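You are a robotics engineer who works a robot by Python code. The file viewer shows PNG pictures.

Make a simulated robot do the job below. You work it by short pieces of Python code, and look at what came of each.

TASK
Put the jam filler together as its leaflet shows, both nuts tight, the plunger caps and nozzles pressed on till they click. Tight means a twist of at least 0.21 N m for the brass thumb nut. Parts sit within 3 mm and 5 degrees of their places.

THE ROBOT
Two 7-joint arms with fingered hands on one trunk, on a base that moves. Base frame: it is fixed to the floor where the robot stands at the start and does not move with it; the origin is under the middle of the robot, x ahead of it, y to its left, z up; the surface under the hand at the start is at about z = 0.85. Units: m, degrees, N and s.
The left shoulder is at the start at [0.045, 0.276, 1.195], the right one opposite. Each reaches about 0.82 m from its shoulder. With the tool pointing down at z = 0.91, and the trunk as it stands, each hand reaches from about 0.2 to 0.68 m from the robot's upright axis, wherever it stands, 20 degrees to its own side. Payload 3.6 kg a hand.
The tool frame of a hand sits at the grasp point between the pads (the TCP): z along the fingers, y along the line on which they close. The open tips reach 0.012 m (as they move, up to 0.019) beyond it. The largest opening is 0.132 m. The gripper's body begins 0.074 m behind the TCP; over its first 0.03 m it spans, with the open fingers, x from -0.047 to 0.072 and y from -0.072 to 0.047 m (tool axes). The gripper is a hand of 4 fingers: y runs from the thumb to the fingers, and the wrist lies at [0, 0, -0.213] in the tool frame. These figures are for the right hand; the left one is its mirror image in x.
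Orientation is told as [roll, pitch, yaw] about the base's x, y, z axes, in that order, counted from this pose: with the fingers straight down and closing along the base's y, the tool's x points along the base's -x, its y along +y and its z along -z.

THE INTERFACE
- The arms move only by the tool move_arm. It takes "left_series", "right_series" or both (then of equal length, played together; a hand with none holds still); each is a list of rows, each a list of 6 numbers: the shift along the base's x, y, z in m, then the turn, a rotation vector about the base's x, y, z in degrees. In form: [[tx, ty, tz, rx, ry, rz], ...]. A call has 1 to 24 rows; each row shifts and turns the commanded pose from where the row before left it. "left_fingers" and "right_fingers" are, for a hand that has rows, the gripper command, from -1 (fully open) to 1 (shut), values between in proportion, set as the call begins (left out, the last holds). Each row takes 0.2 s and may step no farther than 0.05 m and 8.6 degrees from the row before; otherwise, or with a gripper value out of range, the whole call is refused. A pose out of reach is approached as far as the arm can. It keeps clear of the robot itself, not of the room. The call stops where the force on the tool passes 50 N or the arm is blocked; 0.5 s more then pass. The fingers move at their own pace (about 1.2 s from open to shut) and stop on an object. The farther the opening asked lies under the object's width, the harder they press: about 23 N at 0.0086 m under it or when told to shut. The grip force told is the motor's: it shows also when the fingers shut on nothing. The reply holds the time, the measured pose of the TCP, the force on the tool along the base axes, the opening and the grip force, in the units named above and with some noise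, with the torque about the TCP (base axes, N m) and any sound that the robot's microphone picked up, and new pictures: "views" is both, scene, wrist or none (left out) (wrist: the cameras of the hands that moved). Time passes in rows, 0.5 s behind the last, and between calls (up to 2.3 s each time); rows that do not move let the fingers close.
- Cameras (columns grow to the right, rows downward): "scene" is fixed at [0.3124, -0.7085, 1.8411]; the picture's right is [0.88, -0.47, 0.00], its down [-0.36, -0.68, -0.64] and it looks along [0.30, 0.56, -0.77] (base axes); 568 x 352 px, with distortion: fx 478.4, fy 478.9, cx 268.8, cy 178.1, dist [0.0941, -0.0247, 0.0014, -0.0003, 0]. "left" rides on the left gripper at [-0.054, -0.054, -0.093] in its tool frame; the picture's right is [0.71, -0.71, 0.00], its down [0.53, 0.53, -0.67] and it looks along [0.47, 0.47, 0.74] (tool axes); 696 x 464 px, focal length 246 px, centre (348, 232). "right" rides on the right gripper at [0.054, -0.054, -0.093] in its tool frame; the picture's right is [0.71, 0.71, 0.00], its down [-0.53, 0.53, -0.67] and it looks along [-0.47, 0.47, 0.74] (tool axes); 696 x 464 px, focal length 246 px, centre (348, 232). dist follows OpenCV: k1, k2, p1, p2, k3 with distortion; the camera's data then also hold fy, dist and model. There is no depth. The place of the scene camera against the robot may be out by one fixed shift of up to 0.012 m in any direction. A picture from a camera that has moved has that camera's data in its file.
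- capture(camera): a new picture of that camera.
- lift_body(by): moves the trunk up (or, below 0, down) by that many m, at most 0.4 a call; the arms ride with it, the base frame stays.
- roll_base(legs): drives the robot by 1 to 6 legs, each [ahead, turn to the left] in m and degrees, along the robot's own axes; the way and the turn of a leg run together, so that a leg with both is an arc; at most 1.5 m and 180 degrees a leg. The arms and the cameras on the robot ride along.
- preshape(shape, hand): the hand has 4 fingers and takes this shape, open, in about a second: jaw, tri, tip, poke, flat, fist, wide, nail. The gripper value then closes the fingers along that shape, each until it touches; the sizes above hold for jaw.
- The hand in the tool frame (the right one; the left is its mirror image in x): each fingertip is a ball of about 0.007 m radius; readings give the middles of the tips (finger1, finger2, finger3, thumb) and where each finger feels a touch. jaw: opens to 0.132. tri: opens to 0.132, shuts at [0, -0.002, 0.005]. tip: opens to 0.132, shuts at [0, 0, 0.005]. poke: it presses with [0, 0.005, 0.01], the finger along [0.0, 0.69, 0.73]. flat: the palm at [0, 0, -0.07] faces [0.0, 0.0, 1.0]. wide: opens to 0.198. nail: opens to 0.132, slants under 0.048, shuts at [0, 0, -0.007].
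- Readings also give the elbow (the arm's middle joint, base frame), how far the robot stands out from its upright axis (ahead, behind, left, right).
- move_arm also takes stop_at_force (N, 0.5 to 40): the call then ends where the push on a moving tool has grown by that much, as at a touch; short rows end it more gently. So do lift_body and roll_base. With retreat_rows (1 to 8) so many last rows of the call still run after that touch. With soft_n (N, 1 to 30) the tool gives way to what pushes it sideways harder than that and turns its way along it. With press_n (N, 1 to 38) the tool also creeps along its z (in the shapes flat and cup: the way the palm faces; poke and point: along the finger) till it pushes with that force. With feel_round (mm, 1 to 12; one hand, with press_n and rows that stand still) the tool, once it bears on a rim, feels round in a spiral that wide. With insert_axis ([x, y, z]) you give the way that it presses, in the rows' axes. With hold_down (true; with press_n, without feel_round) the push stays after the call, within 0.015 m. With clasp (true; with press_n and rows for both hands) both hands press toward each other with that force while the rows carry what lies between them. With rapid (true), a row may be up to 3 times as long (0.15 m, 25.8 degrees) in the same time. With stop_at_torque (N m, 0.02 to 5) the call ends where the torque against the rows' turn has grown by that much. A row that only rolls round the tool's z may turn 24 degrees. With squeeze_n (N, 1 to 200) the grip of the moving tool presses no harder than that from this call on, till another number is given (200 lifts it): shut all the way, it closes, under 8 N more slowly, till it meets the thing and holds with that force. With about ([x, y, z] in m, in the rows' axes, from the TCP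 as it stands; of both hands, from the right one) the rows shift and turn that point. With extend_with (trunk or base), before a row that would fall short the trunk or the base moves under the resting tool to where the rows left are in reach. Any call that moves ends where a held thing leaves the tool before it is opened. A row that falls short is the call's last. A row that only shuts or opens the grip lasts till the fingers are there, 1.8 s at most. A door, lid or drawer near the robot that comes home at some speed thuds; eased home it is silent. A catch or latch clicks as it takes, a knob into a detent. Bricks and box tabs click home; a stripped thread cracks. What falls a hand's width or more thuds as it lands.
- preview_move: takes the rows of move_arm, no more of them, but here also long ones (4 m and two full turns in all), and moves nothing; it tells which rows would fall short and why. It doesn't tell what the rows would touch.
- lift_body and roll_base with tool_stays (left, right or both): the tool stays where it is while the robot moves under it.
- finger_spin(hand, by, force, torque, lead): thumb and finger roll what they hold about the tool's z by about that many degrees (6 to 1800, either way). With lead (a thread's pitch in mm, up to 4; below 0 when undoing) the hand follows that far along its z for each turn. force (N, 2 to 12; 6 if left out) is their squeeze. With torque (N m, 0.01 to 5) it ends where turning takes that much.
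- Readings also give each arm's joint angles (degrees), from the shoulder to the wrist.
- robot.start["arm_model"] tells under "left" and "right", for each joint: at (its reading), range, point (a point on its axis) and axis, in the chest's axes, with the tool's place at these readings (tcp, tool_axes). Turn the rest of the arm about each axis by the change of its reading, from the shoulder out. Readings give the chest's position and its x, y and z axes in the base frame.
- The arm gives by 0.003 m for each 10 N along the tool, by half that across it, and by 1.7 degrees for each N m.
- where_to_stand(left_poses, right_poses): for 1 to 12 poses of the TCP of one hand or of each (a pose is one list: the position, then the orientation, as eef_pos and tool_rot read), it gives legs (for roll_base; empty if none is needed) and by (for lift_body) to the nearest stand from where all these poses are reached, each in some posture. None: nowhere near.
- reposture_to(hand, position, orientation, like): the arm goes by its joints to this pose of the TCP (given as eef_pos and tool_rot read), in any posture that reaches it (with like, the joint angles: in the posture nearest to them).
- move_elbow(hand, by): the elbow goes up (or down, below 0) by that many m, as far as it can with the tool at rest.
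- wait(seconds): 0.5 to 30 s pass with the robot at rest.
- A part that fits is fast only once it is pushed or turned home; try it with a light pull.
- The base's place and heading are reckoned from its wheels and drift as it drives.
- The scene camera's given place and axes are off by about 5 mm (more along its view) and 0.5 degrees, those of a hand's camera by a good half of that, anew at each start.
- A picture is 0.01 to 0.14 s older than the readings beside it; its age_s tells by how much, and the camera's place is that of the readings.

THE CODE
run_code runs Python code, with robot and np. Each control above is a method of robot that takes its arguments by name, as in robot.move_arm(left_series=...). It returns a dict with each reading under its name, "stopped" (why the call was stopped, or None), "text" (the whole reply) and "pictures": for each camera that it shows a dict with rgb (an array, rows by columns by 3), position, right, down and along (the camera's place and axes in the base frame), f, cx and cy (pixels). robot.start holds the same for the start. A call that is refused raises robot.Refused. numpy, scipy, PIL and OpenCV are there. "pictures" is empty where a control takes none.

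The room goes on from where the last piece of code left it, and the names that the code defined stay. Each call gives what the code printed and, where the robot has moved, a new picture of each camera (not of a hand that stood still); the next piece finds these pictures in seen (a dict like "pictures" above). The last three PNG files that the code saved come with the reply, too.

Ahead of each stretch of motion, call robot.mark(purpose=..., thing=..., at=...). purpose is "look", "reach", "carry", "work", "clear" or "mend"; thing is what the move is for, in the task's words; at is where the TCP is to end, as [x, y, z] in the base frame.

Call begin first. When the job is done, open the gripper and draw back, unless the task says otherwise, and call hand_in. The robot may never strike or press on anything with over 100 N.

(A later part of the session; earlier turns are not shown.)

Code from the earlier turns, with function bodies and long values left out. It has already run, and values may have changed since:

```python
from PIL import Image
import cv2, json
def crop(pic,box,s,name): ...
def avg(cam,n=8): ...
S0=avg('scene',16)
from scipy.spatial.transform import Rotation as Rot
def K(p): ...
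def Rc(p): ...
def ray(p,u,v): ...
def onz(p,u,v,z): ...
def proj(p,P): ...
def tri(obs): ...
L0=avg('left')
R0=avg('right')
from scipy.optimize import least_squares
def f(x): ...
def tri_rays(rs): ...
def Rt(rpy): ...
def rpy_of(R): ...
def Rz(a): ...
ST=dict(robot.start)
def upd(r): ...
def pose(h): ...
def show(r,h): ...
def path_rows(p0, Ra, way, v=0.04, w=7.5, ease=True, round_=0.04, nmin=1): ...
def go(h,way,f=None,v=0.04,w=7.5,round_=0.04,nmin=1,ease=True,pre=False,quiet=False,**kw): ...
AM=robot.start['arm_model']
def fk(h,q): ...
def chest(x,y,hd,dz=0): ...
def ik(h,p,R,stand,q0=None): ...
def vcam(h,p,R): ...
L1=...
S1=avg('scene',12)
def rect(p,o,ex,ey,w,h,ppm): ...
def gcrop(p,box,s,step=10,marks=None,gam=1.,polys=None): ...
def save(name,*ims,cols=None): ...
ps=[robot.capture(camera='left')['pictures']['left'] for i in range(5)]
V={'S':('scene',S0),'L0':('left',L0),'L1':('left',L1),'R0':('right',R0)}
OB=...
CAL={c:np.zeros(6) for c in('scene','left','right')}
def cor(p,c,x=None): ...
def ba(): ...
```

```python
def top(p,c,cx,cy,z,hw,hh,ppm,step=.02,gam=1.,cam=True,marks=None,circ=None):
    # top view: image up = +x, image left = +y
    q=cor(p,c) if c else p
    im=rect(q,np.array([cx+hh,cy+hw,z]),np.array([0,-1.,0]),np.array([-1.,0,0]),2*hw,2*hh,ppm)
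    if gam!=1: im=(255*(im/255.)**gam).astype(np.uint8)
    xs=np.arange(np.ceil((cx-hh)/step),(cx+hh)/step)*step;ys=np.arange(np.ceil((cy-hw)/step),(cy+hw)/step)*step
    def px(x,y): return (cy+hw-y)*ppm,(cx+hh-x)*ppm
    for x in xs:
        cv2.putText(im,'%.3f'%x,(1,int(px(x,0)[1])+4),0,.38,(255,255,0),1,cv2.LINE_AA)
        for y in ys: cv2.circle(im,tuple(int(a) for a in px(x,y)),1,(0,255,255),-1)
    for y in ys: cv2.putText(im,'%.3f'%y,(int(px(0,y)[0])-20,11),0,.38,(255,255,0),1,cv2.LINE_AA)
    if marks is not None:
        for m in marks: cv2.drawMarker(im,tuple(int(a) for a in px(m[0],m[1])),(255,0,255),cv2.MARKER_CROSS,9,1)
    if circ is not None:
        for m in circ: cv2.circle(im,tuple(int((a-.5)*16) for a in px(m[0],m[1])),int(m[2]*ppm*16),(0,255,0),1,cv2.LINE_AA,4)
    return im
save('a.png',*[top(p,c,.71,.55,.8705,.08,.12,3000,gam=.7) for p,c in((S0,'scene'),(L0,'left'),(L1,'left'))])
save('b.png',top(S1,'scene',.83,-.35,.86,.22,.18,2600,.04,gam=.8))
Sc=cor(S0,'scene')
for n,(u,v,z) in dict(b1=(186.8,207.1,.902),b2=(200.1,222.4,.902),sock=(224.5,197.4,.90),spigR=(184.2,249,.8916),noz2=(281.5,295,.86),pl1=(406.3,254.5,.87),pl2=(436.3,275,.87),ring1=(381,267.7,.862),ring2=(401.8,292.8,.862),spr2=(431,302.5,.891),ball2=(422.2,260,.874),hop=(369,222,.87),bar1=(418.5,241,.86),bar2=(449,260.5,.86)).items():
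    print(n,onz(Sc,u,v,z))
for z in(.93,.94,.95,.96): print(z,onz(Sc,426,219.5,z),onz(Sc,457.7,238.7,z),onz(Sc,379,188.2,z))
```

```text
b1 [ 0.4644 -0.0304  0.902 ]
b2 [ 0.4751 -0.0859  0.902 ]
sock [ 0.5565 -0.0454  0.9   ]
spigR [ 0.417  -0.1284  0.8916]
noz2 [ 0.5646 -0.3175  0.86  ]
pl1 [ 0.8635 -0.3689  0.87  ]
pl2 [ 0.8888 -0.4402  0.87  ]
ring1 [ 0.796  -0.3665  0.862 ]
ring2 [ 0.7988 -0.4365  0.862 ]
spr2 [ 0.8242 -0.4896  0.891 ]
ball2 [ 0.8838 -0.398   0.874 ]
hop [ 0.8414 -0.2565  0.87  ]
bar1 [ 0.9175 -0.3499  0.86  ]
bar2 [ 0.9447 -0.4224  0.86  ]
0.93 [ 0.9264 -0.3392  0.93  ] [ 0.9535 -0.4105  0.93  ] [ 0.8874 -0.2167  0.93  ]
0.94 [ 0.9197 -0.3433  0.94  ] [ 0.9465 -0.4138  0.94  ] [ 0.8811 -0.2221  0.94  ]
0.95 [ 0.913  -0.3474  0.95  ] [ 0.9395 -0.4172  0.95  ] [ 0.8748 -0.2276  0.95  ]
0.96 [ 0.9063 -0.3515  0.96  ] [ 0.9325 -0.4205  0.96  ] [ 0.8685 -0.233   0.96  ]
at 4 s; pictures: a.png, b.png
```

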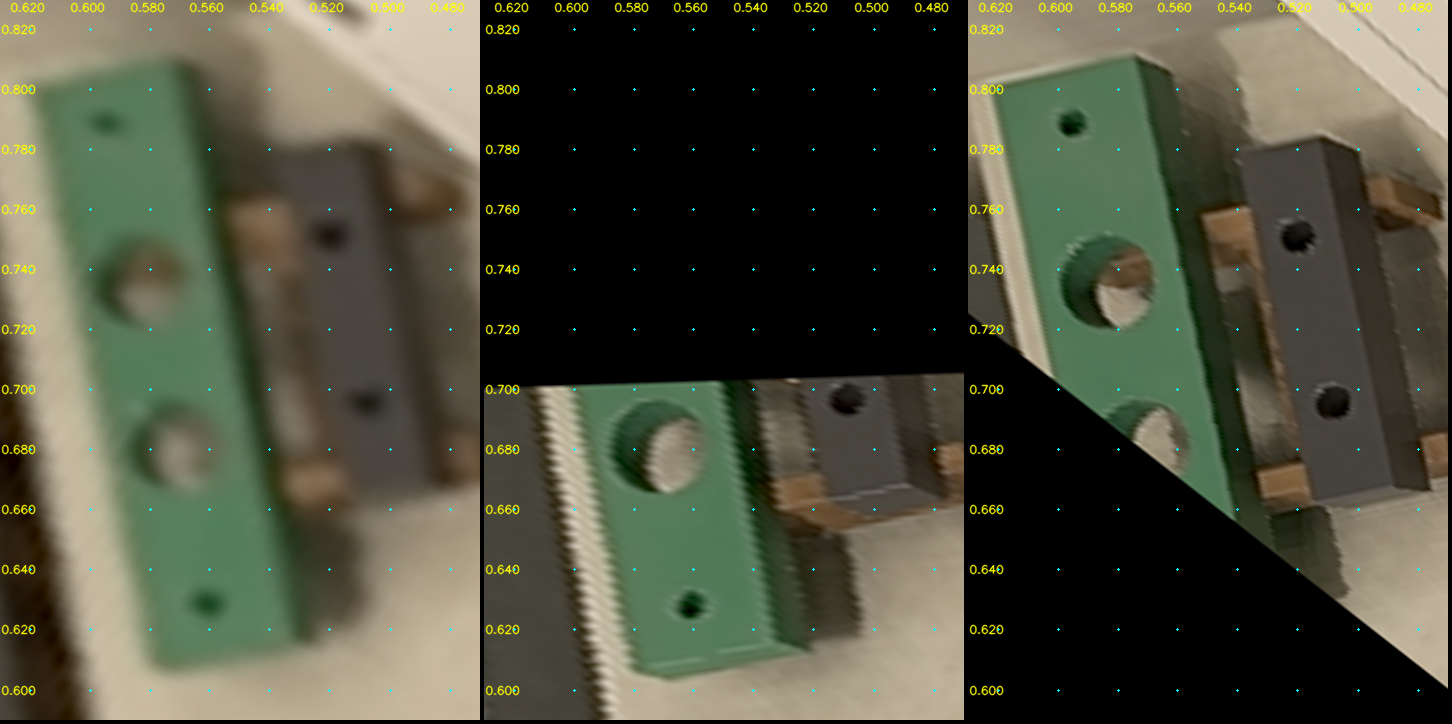

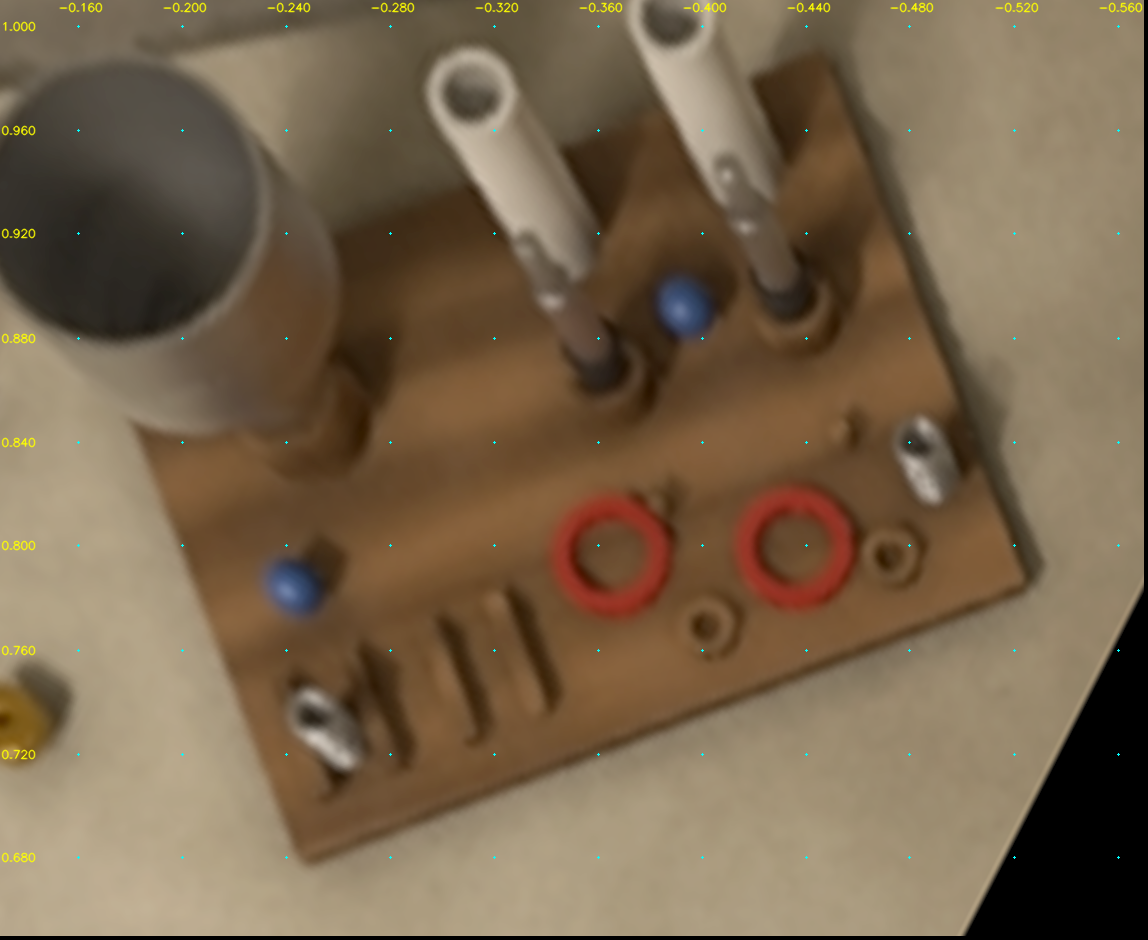

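```python
TG={'bar1':(.917,-.35,.935),'bar2':(.945,-.422,.935),'bar2up':(.945,-.422,1.06),'ring2':(.799,-.4365,.87),'spr2':(.824,-.49,.885),'spr1':(.722,-.264,.885),'cap1':(.92,-.099,.87),'noz1':(.848,-.102,.87),'noz2':(.565,-.3175,.87),'nut1':(.666,-.081,.865),'hop':(.84,-.256,.97),
'b1':(.464,-.03,.91),'b2':(.475,-.086,.91),'b2up':(.475,-.086,1.06),'studR':(.487,-.136,.925),'spigR':(.417,-.128,.89),'spigL':(.394,-.02,.89),'sock':(.5565,-.045,1.08)}
for stand in [(.165,-.335,65,0),(.17,-.36,70,0)]:
    print(stand)
    q0=np.array(AM['right']['at'])
    for n,p in TG.items():
        q,e=ik('right',p,Rt([0,0,56]),stand,q0)
        c,C=chest(*stand);el=c+C@fk('right',q)[2][3][0]
        print('  %-7s'%n,np.round(q),'err %.1f'%e,'elbow',np.round(el,2))
stand=(.165,-.335,65,0)
def toolR(zdir,camdir,h):
    z=np.array(zdir,float);z/=np.linalg.norm(z);c=np.array(camdir,float);c-=z*(c@z);c/=np.linalg.norm(c)
    ct=np.array([-1 if h=='left' else 1,-1,0])/2**.5;zt=np.array([0,0,1.])
    return np.array([c,np.cross(z,c),z]).T@np.array([ct,np.cross(zt,ct),zt])
a=np.radians(-28);e=np.radians(13)
Rpark=toolR([np.cos(a)*np.cos(e),np.sin(a)*np.cos(e),-np.sin(e)],[0,0,1],'left')
ppark=np.array([.47-.20*np.cos(a),-.058-.20*np.sin(a),1.0])
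print(proj(vcam('left',ppark,Rpark),[[.464,-.03,.9],[.475,-.086,.9],[.47,-.058,1.0],[.394,-.02,.89],[.417,-.128,.89],[.452,.02,.92]]))
print(ik('left',ppark,Rpark,stand,ST['left_joint angles']))
pp=Rz(-65)@(ppark-[.165,-.335,0]);Rp=Rz(-65)@Rpark;print(pp,rpy_of(Rp))
rows=go('left',[(pp,Rp)],pre=True)
print(robot.preview_move(left_series=rows.tolist())['text'])
```

```text
(0.165, -0.335, 65, 0)
  bar1    [ 42. 109. -71.  84. -66.  64.  81.] err 0.0 elbow [ 0.72 -0.53  1.26]
  bar2    [ 41. 112. -80.  76. -56.  61.  66.] err 0.0 elbow [ 0.71 -0.54  1.27]
  bar2up  [ 57. 119. -76.  73. -63.  82.  67.] err 0.0 elbow [ 0.69 -0.56  1.3 ]
  ring2   [ 44. 123. -96. 114. -75.  37.  91.] err 0.0 elbow [ 0.68 -0.57  1.31]
  spr2    [  50.  127. -105.  107.  -64.   39.   73.] err 0.0 elbow [ 0.66 -0.59  1.31]
  spr1    [ 40. 104. -66. 124. -92.  59. 132.] err 0.0 elbow [ 0.73 -0.51  1.25]
  cap1    [ 59.  60. -57.  38. -95.  81.  87.] err 0.0 elbow [ 0.73 -0.31  1.13]
  noz1    [ 51.  69. -55.  69. -95.  81. 108.] err 0.0 elbow [ 0.74 -0.37  1.13]
  noz2    [ -11.   56.    0.  141. -112.  110.  141.] err 36.3 elbow [ 0.66 -0.56  1.  ]
  nut1    [  55.   68.  -63.  103. -100.   80.  145.] err 0.0 elbow [ 0.74 -0.35  1.13]
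  hop     [ 48. 105. -61.  99. -76.  73. 105.] err 0.0 elbow [ 0.72 -0.51  1.26]
  b1      [ 121.   34. -133.  110.  -62.   35.  169.] err 0.0 elbow [ 0.57 -0.17  1.35]
  b2      [ 129.   33. -144.  122.  -60.   23.  169.] err 2.8 elbow [ 0.55 -0.18  1.38]
  b2up    [ 130.   59. -116.  123.  -59.   61.  169.] err 0.0 elbow [ 0.64 -0.29  1.4 ]
  studR   [  37.   46.  -35.  133. -109.  112.  169.] err 20.6 elbow [ 0.69 -0.33  1.02]
  spigR   [  33.   34.  -41.  131. -122.  112.  169.] err 34.6 elbow [ 0.64 -0.32  0.96]
  spigL   [ 126.   17. -136.  106.  -48.   27.  169.] err 0.0 elbow [ 0.48 -0.14  1.35]
  sock    [ 83.  62. -58. 108. -79. 101. 164.] err 0.0 elbow [ 0.72 -0.28  1.23]
(0.17, -0.36, 70, 0)
  bar1    [ 45. 114. -80.  87. -62.  60.  82.] err 0.0 elbow [ 0.73 -0.52  1.28]
  bar2    [ 45. 117. -90.  80. -52.  57.  65.] err 0.0 elbow [ 0.72 -0.53  1.29]
  bar2up  [ 62. 125. -84.  77. -61.  80.  68.] err 0.0 elbow [ 0.69 -0.56  1.31]
  ring2   [  46.  126. -102.  117.  -75.   34.   93.] err 0.0 elbow [ 0.69 -0.57  1.32]
  spr2    [  42.  130. -104.  110.  -59.   33.   71.] err 0.0 elbow [ 0.67 -0.57  1.33]
  spr1    [ 41. 109. -70. 126. -92.  55. 135.] err 0.0 elbow [ 0.74 -0.5   1.26]
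  cap1    [ 54.  66. -55.  44. -93.  81.  91.] err 0.0 elbow [ 0.74 -0.32  1.13]
  noz1    [ 48.  74. -54.  72. -93.  79. 111.] err 0.0 elbow [ 0.75 -0.37  1.14]
  noz2    [ -14.   60.    0.  141. -110.  105.  146.] err 40.7 elbow [ 0.69 -0.56  1.02]
  nut1    [  52.   72.  -62.  104. -100.   78.  147.] err 0.0 elbow [ 0.75 -0.35  1.14]
  hop     [ 49. 111. -67. 102. -73.  69. 107.] err 0.0 elbow [ 0.73 -0.51  1.28]
  b1      [ 121.   36. -136.  110.  -60.   34.  169.] err 0.0 elbow [ 0.57 -0.17  1.35]
  b2      [ 127.   37. -144.  121.  -60.   26.  169.] err 6.6 elbow [ 0.56 -0.18  1.38]
  b2up    [ 134.   60. -122.  123.  -57.   58.  169.] err 0.0 elbow [ 0.64 -0.28  1.41]
  studR   [  34.   48.  -31.  133. -110.  112.  169.] err 25.1 elbow [ 0.7  -0.33  1.01]
  spigR   [ 131.   23. -144.  125.  -47.   17.  169.] err 20.4 elbow [ 0.49 -0.16  1.38]
  spigL   [ 125.   20. -138.  106.  -47.   27.  169.] err 0.0 elbow [ 0.48 -0.14  1.35]
  sock    [ 83.  66. -59. 109. -78. 100. 166.] err 0.0 elbow [ 0.72 -0.27  1.24]
[[328.6662 154.6135]
 [363.147  137.2927]
 [345.6571  55.162 ]
 [348.1487 199.7233]
 [413.599  158.677 ]
 [291.0968 159.2756]]
(array([  78.33  ,   59.6201,  -98.1638,  112.0688, -158.7625,  -26.0034,    6.1064]), np.float64(0.00036645064584875766))
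[0.3904 0.0404 1.    ] [-71.9183 -43.5497 -15.6777]
15 rows; left hand would fall short: row 3, 4, 5, 6, 7, 8, 9, 10, 11, 12, 13, 14, 15 (row 3: joint 3, 5 at its end (1 is at the shoulder); short by 0.017 m and 6.0 degrees; another posture of the arm reaches the last pose; with extend_with the robot looks for a place from which the rows are in reach)
left hand would fall short: row 3, 4, 5, 6, 7, 8, 9, 10, 11, 12, 13, 14, 15 (row 3: joint 3, 5 at its end (1 is at the shoulder); short by 0.017 m and 6.0 degrees; another posture of the arm reaches the last pose; with extend_with the robot looks for a place from which the rows are in reach)
left fingertips at the last pose, as now bent (base frame): [[0.397, 0.035, 1.008], [0.397, 0.038, 0.994], [0.383, 0.039, 0.994], [0.383, 0.035, 1.007]]
at 4 s; pictures: scene
```

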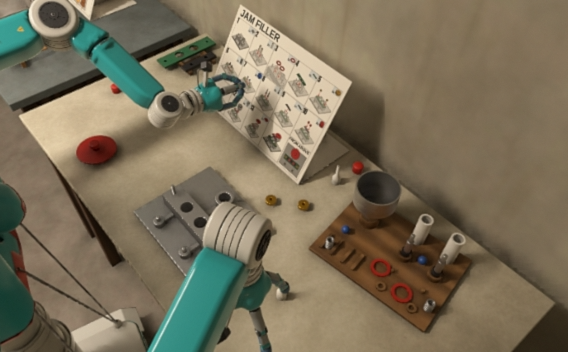

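```python
print(ST['left_joint angles'],ST['left_elbow'],ST['chest position'])
for stand in [(.165,-.335,65,0),(.175,-.39,68,0)]:
    print(stand)
    q0=np.array([70,70,-55,100,-80,100,60])
    for n,p in TG.items():
        q,e=ik('right',p,Rt([0,0,146]),stand,q0)
        c,C=chest(*stand);el=c+C@fk('right',q)[2][3][0]
        print('  %-7s'%n,np.round(q),'err %.1f'%e,'elbow',np.round(el,2))
stand=(.17,-.36,67,0)
for az,el,roll in [(-28,13,0),(-28,35,0),(-15,25,0),(-28,35,180),(-15,45,180),(-20,25,90),(-20,25,-90)]:
    a=np.radians(az);e=np.radians(el);z=np.array([np.cos(a)*np.cos(e),np.sin(a)*np.cos(e),-np.sin(e)])
    Rk=Rot.from_rotvec(z*np.radians(roll)).as_matrix()@toolR(z,[0,0,1],'left')
    pk=np.array([.47-.20*np.cos(a),-.058-.20*np.sin(a),1.02])
    pp=Rz(-stand[2])@(pk-[stand[0],stand[1],0]);Rp=Rz(-stand[2])@Rk
    print(az,el,roll,pp,np.round(ik('left',pk,Rk,stand,ST['left_joint angles'])[0]))
    go('left',[(pp,Rp)],pre=True)
```

```text
[95.3, 32.7, -108.9, 81.5, -163.3, 69.4, 75.2] [0.3531, 0.3251, 1.2251] [0.0063, 0.0006, 1.1728]
(0.165, -0.335, 65, 0)
  bar1    [ 47. 109. -76.  84. -66.  64.  -9.] err 0.0 elbow [ 0.72 -0.53  1.26]
  bar2    [ 46. 112. -84.  76. -57.  61. -24.] err 0.0 elbow [ 0.71 -0.54  1.27]
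  bar2up  [ 60. 118. -78.  73. -64.  83. -23.] err 0.0 elbow [ 0.69 -0.56  1.3 ]
  ring2   [ 47. 123. -98. 114. -75.  38.   1.] err 0.0 elbow [ 0.68 -0.57  1.31]
  spr2    [  52.  127. -107.  107.  -65.   39.  -16.] err 0.0 elbow [ 0.66 -0.59  1.31]
  spr1    [ 45. 104. -71. 124. -92.  59.  42.] err 0.0 elbow [ 0.73 -0.51  1.25]
  cap1    [ 61.  61. -62.  38. -91.  80.  -3.] err 0.0 elbow [ 0.73 -0.31  1.13]
  noz1    [ 54.  71. -61.  69. -92.  78.  18.] err 0.0 elbow [ 0.74 -0.36  1.14]
  noz2    [ -11.   56.    0.  141. -112.  110.   51.] err 36.4 elbow [ 0.66 -0.56  1.  ]
  nut1    [  54.   68.  -62.  103. -101.   80.   55.] err 0.0 elbow [ 0.74 -0.36  1.13]
  hop     [ 53. 106. -67.  99. -76.  73.  15.] err 0.0 elbow [ 0.72 -0.51  1.26]
  b1      [  70.   45.  -69.  111. -101.   90.   88.] err 0.0 elbow [ 0.68 -0.22  1.13]
  b2      [  68.   53.  -70.  124. -101.   88.   93.] err 0.0 elbow [ 0.71 -0.26  1.14]
  b2up    [ 80.  56. -54. 123. -80. 102.  94.] err 0.0 elbow [ 0.7  -0.25  1.21]
  studR   [  62.   59.  -63.  135. -100.   92.   95.] err 0.0 elbow [ 0.72 -0.3   1.13]
  spigR   [  69.   46.  -77.  132. -106.   87.  108.] err 0.0 elbow [ 0.69 -0.23  1.12]
  spigL   [  75.   34.  -76.  107. -102.   86.   97.] err 0.0 elbow [ 0.64 -0.18  1.13]
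  sock    [ 80.  61. -54. 108. -81. 104.  75.] err 0.0 elbow [ 0.72 -0.27  1.22]
(0.175, -0.39, 68, 0)
  bar1    [ 47. 108. -75.  86. -68.  65.  -2.] err 0.0 elbow [ 0.74 -0.55  1.26]
  bar2    [ 47. 113. -84.  80. -59.  61. -17.] err 0.0 elbow [ 0.73 -0.57  1.27]
  bar2up  [ 61. 119. -77.  78. -65.  82. -16.] err 0.0 elbow [ 0.71 -0.59  1.3 ]
  ring2   [ 47. 122. -95. 117. -80.  39.  12.] err 0.0 elbow [ 0.7 -0.6  1.3]
  spr2    [  51.  127. -103.  112.  -70.   39.   -5.] err 0.0 elbow [ 0.68 -0.62  1.32]
  spr1    [ 45. 100. -67. 122. -93.  63.  48.] err 0.0 elbow [ 0.75 -0.52  1.23]
  cap1    [ 65.  55. -63.  26. -91.  80.  -5.] err 0.0 elbow [ 0.72 -0.3   1.13]
  noz1    [ 57.  67. -61.  63. -93.  79.  19.] err 0.0 elbow [ 0.75 -0.37  1.14]
  noz2    [  -1.   55.   -9.  141. -115.  112.   62.] err 26.7 elbow [ 0.69 -0.55  0.99]
  nut1    [  57.   64.  -63.   96. -100.   81.   55.] err 0.0 elbow [ 0.74 -0.36  1.13]
  hop     [ 53. 102. -64.  98. -77.  75.  21.] err 0.0 elbow [ 0.75 -0.52  1.25]
  b1      [ 77.  43. -76. 101. -96.  84.  85.] err 0.0 elbow [ 0.67 -0.23  1.16]
  b2      [  68.   49.  -68.  115. -101.   89.   90.] err 0.0 elbow [ 0.7  -0.27  1.13]
  b2up    [ 82.  52. -56. 114. -82. 102.  92.] err 0.0 elbow [ 0.7  -0.26  1.21]
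  studR   [ 65.  56. -65. 126. -99.  91.  94.] err 0.0 elbow [ 0.72 -0.3   1.14]
  spigR   [  80.   45.  -86.  123. -101.   77.  107.] err 0.0 elbow [ 0.68 -0.24  1.17]
  spigL   [ 79.  31. -79.  96. -98.  82.  92.] err 0.0 elbow [ 0.62 -0.19  1.15]
  sock    [ 82.  57. -56.  99. -83. 104.  73.] err 0.0 elbow [ 0.71 -0.28  1.22]
-28 13 0 [0.4126 0.0411 1.02  ] [  83.   59.  -99.  107. -161.  -32.   12.]
16 rows; left hand would fall short: row 3, 4, 5, 6, 7, 8, 9, 10, 11, 12, 13, 14, 15, 16 (row 3: joint 3, 5 at its end (1 is at the shoulder); short by 0.012 m and 5.0 degrees; another posture of the arm reaches the last pose; with extend_with the robot looks for a place from which the rows are in reach)
-28 35 0 [0.4126 0.0411 1.02  ] [ 111.   53. -123.  110. -161.  -25.   24.]
16 rows; left hand would fall short: row 3, 4, 5, 6, 7, 8, 9, 10, 11, 12, 13, 14, 15, 16 (row 3: joint 3, 5 at its end (1 is at the shoulder); short by 0.009 m and 3.0 degrees; another posture of the arm reaches the last pose; with extend_with the robot looks for a place from which the rows are in reach)
-15 25 0 [0.3674 0.0399 1.02  ] [  87.   65. -100.  130. -161.    0.   18.]
14 rows; left hand would fall short: row 3, 4, 5, 6, 7, 8, 9, 10, 11, 12, 13, 14 (row 3: joint 3, 5 at its end (1 is at the shoulder); short by 0.012 m and 4.0 degrees; another posture of the arm reaches the last pose; with extend_with the robot looks for a place from which the rows are in reach)
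-28 35 180 [0.4126 0.0411 1.02  ] [ 60.  52. -54. 110. -71.  51.  96.]
21 rows; every row is in reach
-15 45 180 [0.3674 0.0399 1.02  ] [ 82.  60. -79. 128. -94.  36. 140.]
20 rows; every row is in reach
-20 25 90 [0.3847 0.0416 1.02  ] [  93.   63. -105.  122. -161.  -11.  -72.]
21 rows; left hand would fall short: row 4, 5, 6, 7, 8, 9, 10, 11, 12, 13, 14, 15, 16, 17, 18, 19, 20, 21 (row 4: joint 3, 5 at its end (1 is at the shoulder); short by 0.016 m and 7.0 degrees; another posture of the arm reaches the last pose; with extend_with the robot looks for a place from which the rows are in reach)
-20 25 -90 [0.3847 0.0416 1.02  ] [ 57.  59. -61. 122. -74.  29.  12.]
15 rows; every row is in reach
at 4 s; pictures: scene
```

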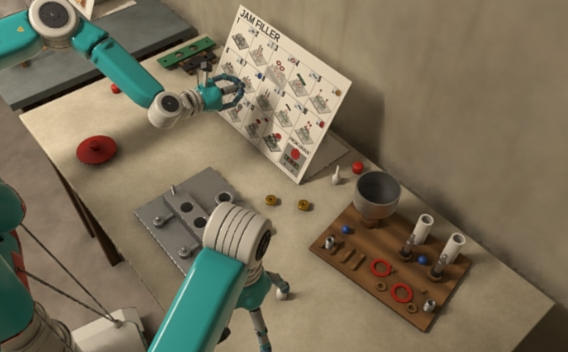

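```python
stand=(.17,-.355,66,0)
a=np.radians(-20);e=np.radians(25);z=np.array([np.cos(a)*np.cos(e),np.sin(a)*np.cos(e),-np.sin(e)])
Rk=Rot.from_rotvec(z*np.radians(-90)).as_matrix()@toolR(z,[0,0,1],'left')
pk=np.array([.47-.22*np.cos(a),-.058-.22*np.sin(a),1.02])
print(proj(vcam('left',pk,Rk),[[.464,-.03,.9],[.475,-.086,.9],[.47,-.058,1.0],[.394,-.02,.89],[.417,-.128,.89],[.452,.02,.92],[.487,-.136,.92]]))
pp=Rz(-stand[2])@(pk-[stand[0],stand[1],0]);Rp=Rz(-stand[2])@Rk
rows=go('left',[(pp,Rp)],pre=True)
assert robot.preview_move(left_series=rows.tolist())['text'].startswith('every row')
robot.mark(purpose='clear',thing='leaflet',at=pp.tolist())
r=go('left',[(pp,Rp)])
print(r['left_joint angles'],r['left_elbow'],r['stands out'],r['robot x, y, heading'])
```

```text
[[326.4169  72.675 ]
 [339.0395 111.5606]
 [413.0097 102.8118]
 [285.2758 100.7071]
 [321.1268 163.4258]
 [327.993   24.599 ]
 [359.8656 138.3233]]
15 rows; every row is in reach
t=8.0 stop: None | pos [0.3797 0.0664 1.0202] rot [-56.6, 40.0, 26.6] F [-0.1, 0.7, -0.5] M [0.01, -0.01, 0.03] w 0.0058 g 0.0
   > left joints allow a turn about the tool's z of: [280.0, -110.0]
[106.6, 63.1, -124.3, 124.2, -125.5, -19.8, 74.8] [0.2769, 0.4576, 1.3031] [0.518, 0.253, 0.533, 0.613] [0.0001, 0.0024, -0.1]
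at 8 s; pictures: scene, left
```

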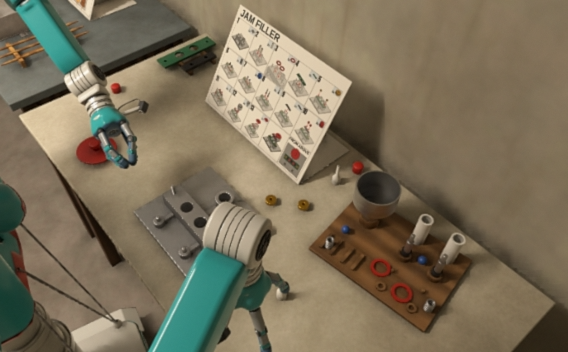

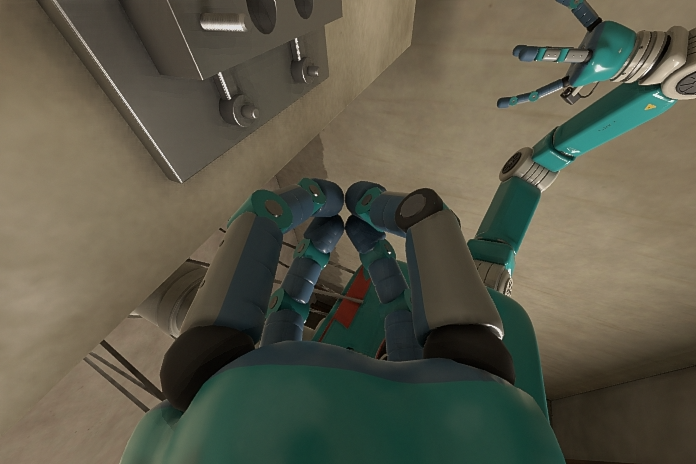

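```python
L2=avg('left',8);S2=avg('scene',12)
save('a.png',gcrop(L2,(150,0,360,200),6,10,gam=.7))
save('b.png',gcrop(L2,(270,100,400,300),5,10,gam=.7),gcrop(S2,(100,70,140,110),8,10))
q=cor(L2,'left')
for uv in[(321,135),(330,175),(340,235),(318,262),(335,295)]: print(uv,onz(q,*uv,0))
```

```text
(321, 135) [-0.1929 -1.6458  0.    ]
(330, 175) [-0.6083 -1.7914  0.    ]
(340, 235) [-1.5362 -2.0371  0.    ]
(318, 262) [-1.526  -1.4882  0.    ]
(335, 295) [-2.6022 -1.9013  0.    ]
at 8 s; pictures: a.png, b.png
```

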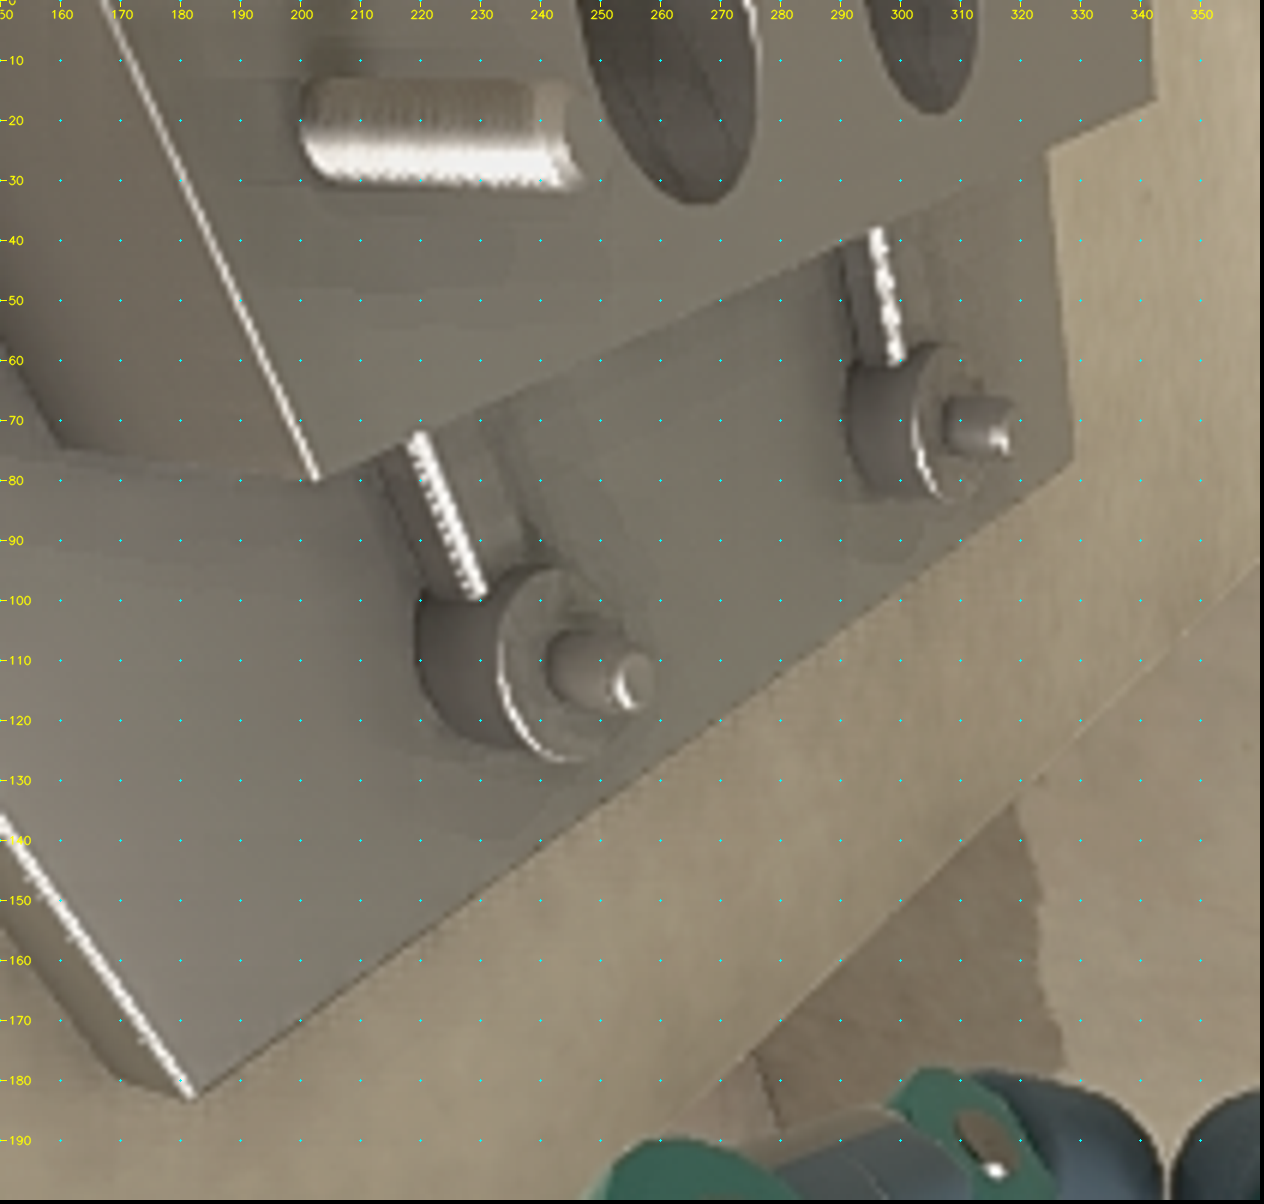

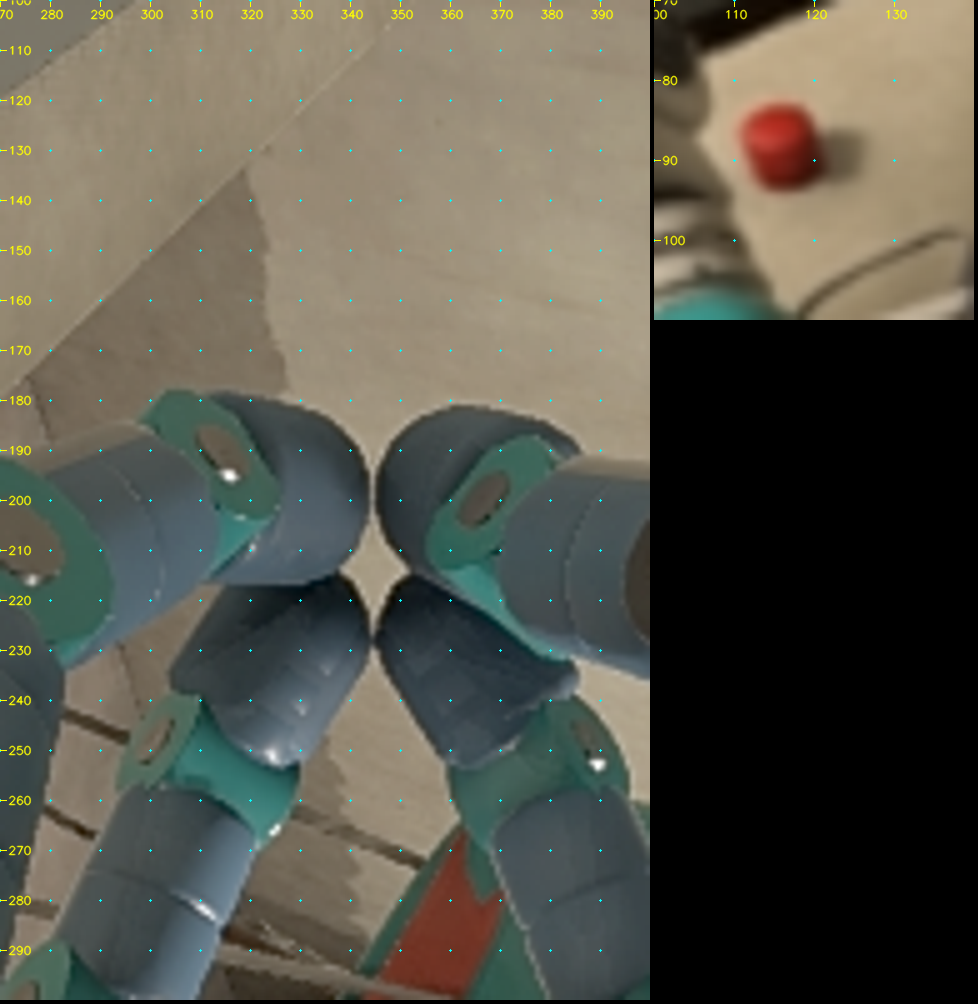

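```python
V['L2']=('left',L2)
OB['pFL']['L2']=(182.4,183.2);OB['studL']['L2']=(244.5,21.8);OB['spigL']['L2']=(255.6,113.2)
OB['spigR']={'S':(184.2,249),'L2':(317.3,71.2)}
OB['pFR']={'L2':(329,76.7),'R0':(455,178.8)}
OB['bFL']={'L2':(203,80.3),'L0':(352.8,83),'S':(162.3,195.6)}
OB['bFR']={'L2':(342.5,16.5),'R0':(442.3,232)}
PT=ba()
robot.mark(purpose='reach',thing='barrel',at=[.917,-.35,.935])
d=np.array([.17,-.355])-ST['robot x, y, heading'][:2];hd=np.degrees(np.arctan2(-d[1],-d[0]))
legs=[[0,hd+.1],[-np.linalg.norm(d),0],[0,66-hd]];print(legs)
r=upd(robot.roll_base(legs=legs));show(r,'right');print(r['robot x, y, heading'],r['stands out'])
```

```text
scene [ 6.7708 -2.0569  3.9648] [-0.5631  0.3932  0.2263]
left [ 0.084  -0.3954  0.7726] [ 0.1399  0.0832 -0.3882]
right [1.4299 1.3692 1.6723] [-0.1651  0.0392  0.0733]
nut1 [ 0.667  -0.0796  0.8662] {'S': [-0.1, -0.1], 'L1': [0.1, -0.1], 'R0': [0.1, -0.3]}
nut2 [ 0.7318 -0.1312  0.8666] {'S': [0.2, -0.1], 'L1': [-0.0, 0.1], 'R0': [0.1, -0.1]}
lBR [ 0.7557 -0.0666  0.8573] {'S': [-0.3, 0.6], 'R0': [0.1, 0.4], 'L1': [0.0, -0.5]}
lBL [0.67   0.3436 0.8573] {'S': [-0.5, 0.2], 'L0': [-0.1, -0.0], 'L1': [0.1, -0.2]}
pFL [0.3528 0.0472 0.8661] {'S': [0.4, 0.1], 'L0': [0.1, 0.6], 'L2': [0.0, 0.0]}
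studL [0.4539 0.0206 0.9349] {'S': [0.0, 0.0], 'L0': [-0.4, -0.3], 'L2': [0.0, 0.2]}
spigL [ 0.3955 -0.019   0.8931] {'S': [0.3, 0.0], 'L0': [-0.1, 0.1], 'L2': [0.0, 0.2]}
gs1 [0.6289 0.5625 0.8698] {'S': [-0.0, -0.0], 'L0': [-0.0, -0.0]}
gs2 [0.7865 0.5903 0.8738] {'S': [0.0, -0.0], 'L1': [-0.0, 0.0]}
gb1 [0.6813 0.5718 0.871 ] {'S': [0.1, 0.0], 'L0': [0.0, 0.2]}
gb2 [0.7353 0.5831 0.8711] {'S': [-0.0, 0.0], 'L1': [0.0, -0.0]}
y1 [0.6954 0.5058 0.873 ] {'S': [0.2, -0.1], 'L0': [0.1, -0.1], 'L1': [-0.1, 0.1]}
y2 [0.7514 0.5222 0.8698] {'S': [0.0, -0.0], 'L1': [-0.0, 0.0]}
knob [0.3302 0.2953 0.8855] {'S': [0.0, -0.2], 'L0': [0.2, -0.0], 'R0': [-0.0, -0.2]}
ball1 [ 0.778  -0.2474  0.8754] {'S': [0.0, 0.0], 'R0': [0.1, 0.1]}
noz1 [ 0.8484 -0.1001  0.9185] {'S': [0.1, -0.2], 'L1': [0.0, 0.3]}
trayA [ 0.6814 -0.2416  0.8573] {'S': [-0.0, -0.1], 'R0': [-0.1, -0.1]}
spr1 [ 0.7226 -0.2614  0.8919] {'S': [0.0, 0.0], 'R0': [0.0, 0.0]}
tabA [0.1767 0.5372 0.8528] {'S': [-0.2, 0.2], 'R0': [-0.4, 0.7]}
cap1 [ 0.9189 -0.0982  0.8669] {'S': [0.0, 0.0], 'R0': [0.1, 0.0]}
cap2 [0.4508 0.5085 0.8665] {'S': [0.2, -0.1], 'R0': [0.5, -0.4]}
spigR [ 0.4186 -0.1261  0.8917] {'S': [-0.1, 0.0], 'L2': [0.0, -0.1]}
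pFR [ 0.4047 -0.2035  0.8642] {'L2': [0.0, -0.0], 'R0': [0.0, -0.0]}
bFL [0.4255 0.0319 0.9041] {'L2': [-0.2, -0.2], 'L0': [0.7, -0.3], 'S': [-0.6, -0.4]}
bFR [ 0.4664 -0.1597  0.9052] {'L2': [-0.0, 0.1], 'R0': [-0.1, 0.1]}
[[0, np.float64(115.5253736347431)], [np.float64(-0.39572815163948094), 0], [0, np.float64(-49.42537363474311)]]
t=17.9 stop: None | pos [ 0.7433 -0.0867  1.1101] rot [0.1, 0.2, 69.5] F [0.7, 0.0, 0.3] M [0.02, 0.01, 0.02] w 0.1321 g 0.0
[0.2051, -0.3526, 69.6] [0.518, 0.26, 0.534, 0.613]
at 18 s; pictures: scene, right, left
```

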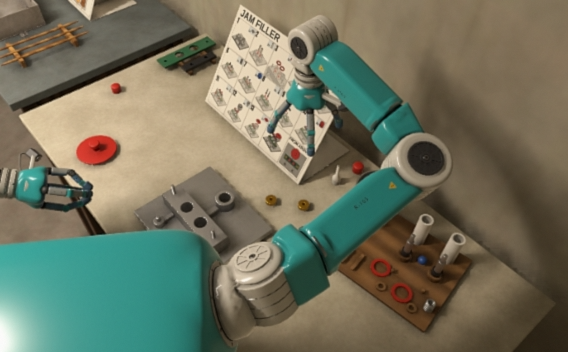

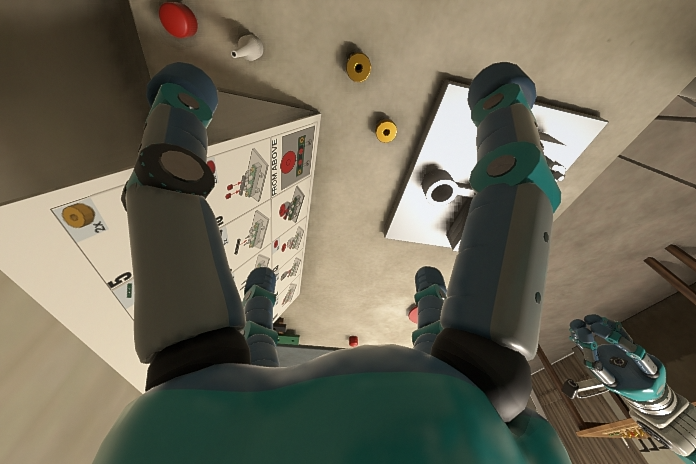

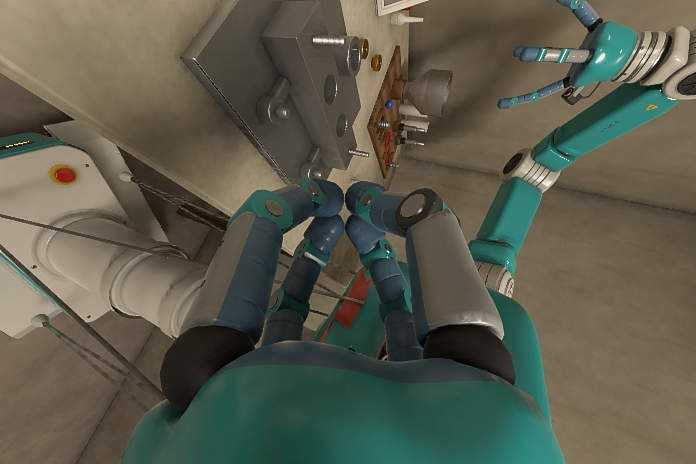

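```python
R2=avg('right',8);L3=avg('left',8);S3=avg('scene',12)
def mk(p,c,names=None): return proj(cor(p,c),np.array([PT[n] for n in (names or PT) if (PT[n]-p['position'])@p['along']>.03]))
save('a.png',gcrop(R2,(150,0,470,150),4.5,10,marks=mk(R2,'right')),gcrop(R2,(340,60,620,250),3.5,20,marks=mk(R2,'right')),cols=1)
save('b.png',gcrop(L3,(170,0,460,200),5,10,marks=mk(L3,'left'),gam=.7))
save('c.png',gcrop(S3,(125,155,285,260),8,10,gam=.8))
```

```text
at 18 s; pictures: a.png, b.png, c.png
```

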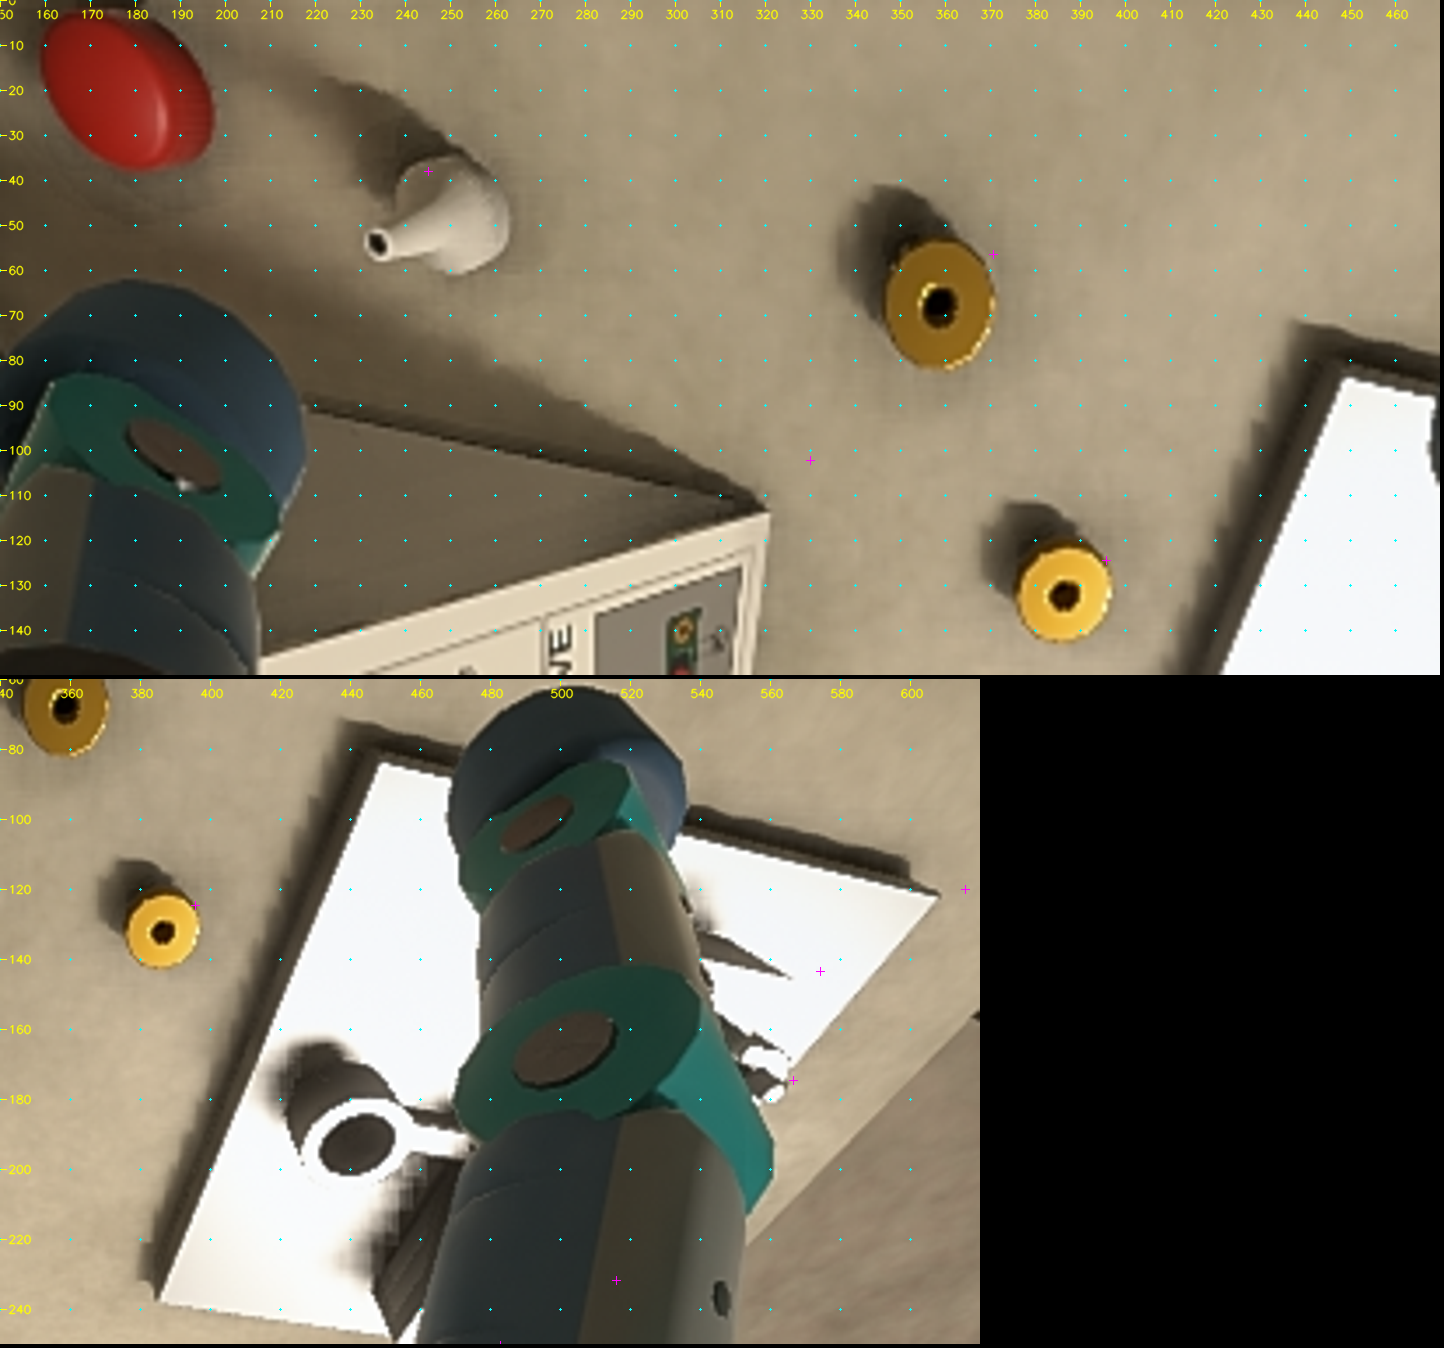

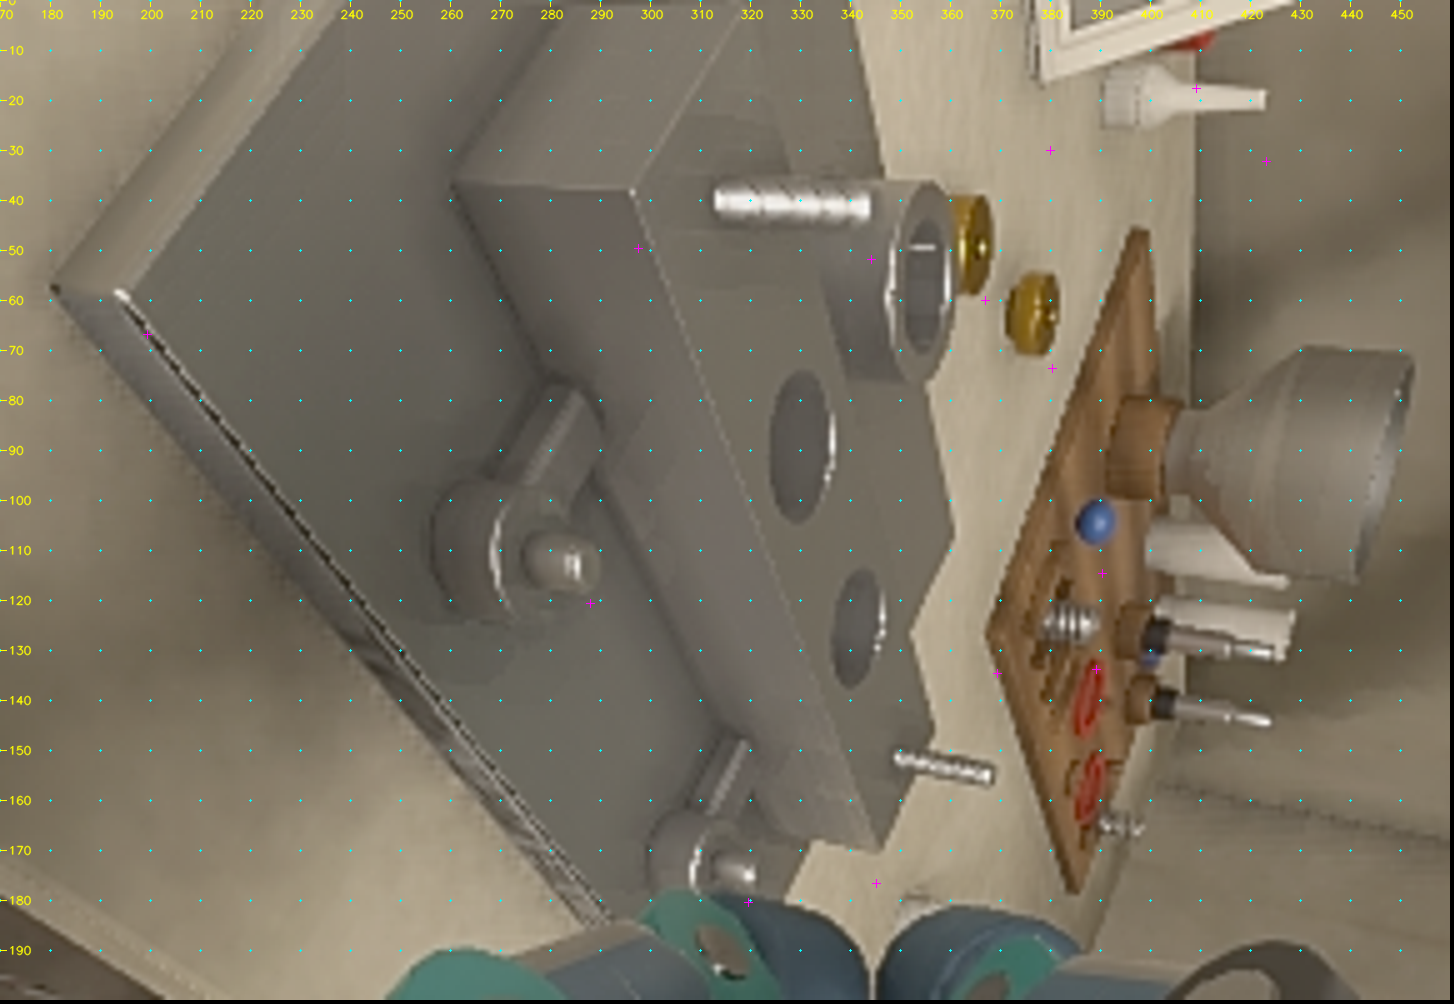

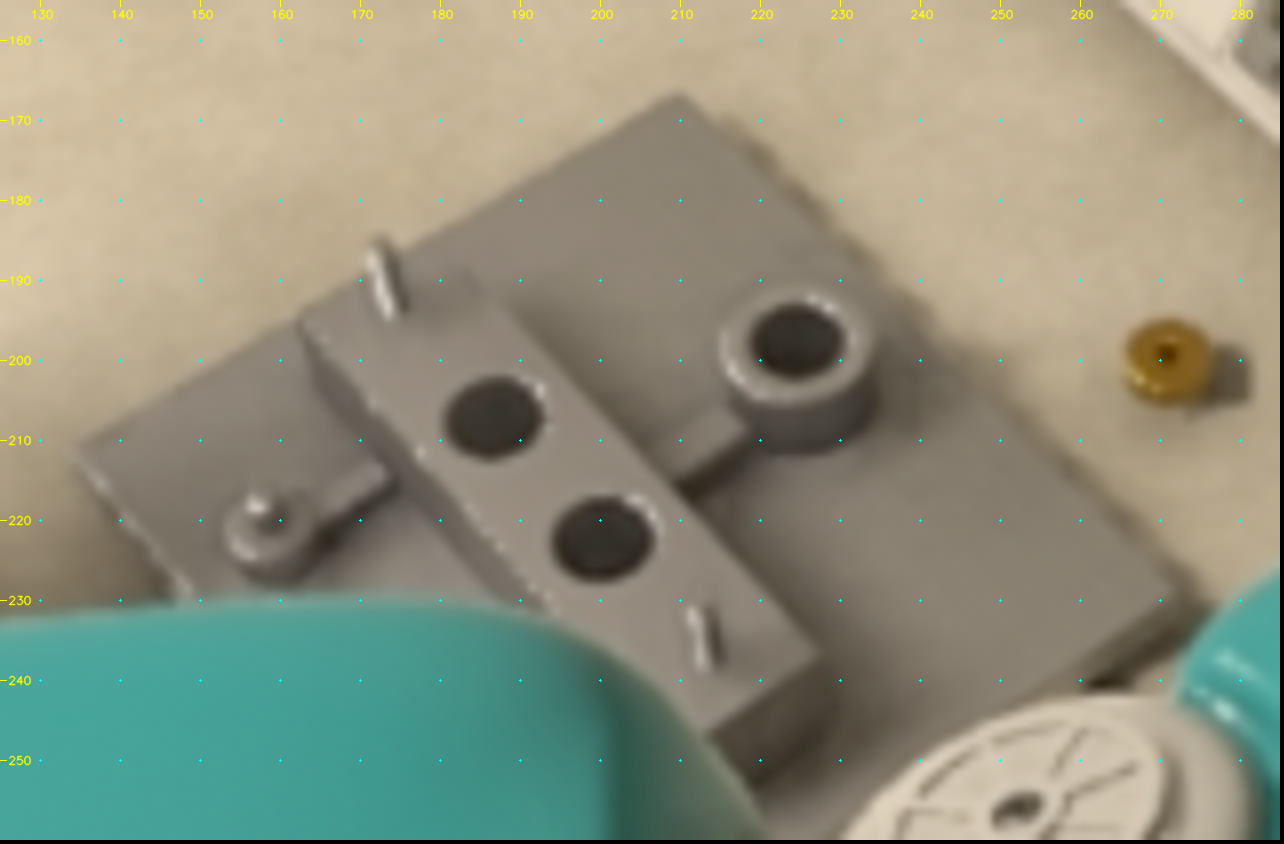

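```python
bx=[(150,70,230,200),(460,70,540,200),(235,258,290,350),(402,258,457,350)]
save('a.png',*[gcrop(R0,b,5,10,gam=.7) for b in bx])
bx=[(155,75,235,205),(460,75,540,205),(235,258,290,350),(402,258,457,350)]
save('b.png',*[gcrop(L0,b,5,10,gam=.7) for b in bx])
save('c.png',gcrop(R2,(330,320,380,360),8,10),gcrop(S0,(360,200,480,340),6,10,gam=.8))
```

```text
at 18 s; pictures: a.png, b.png, c.png
```

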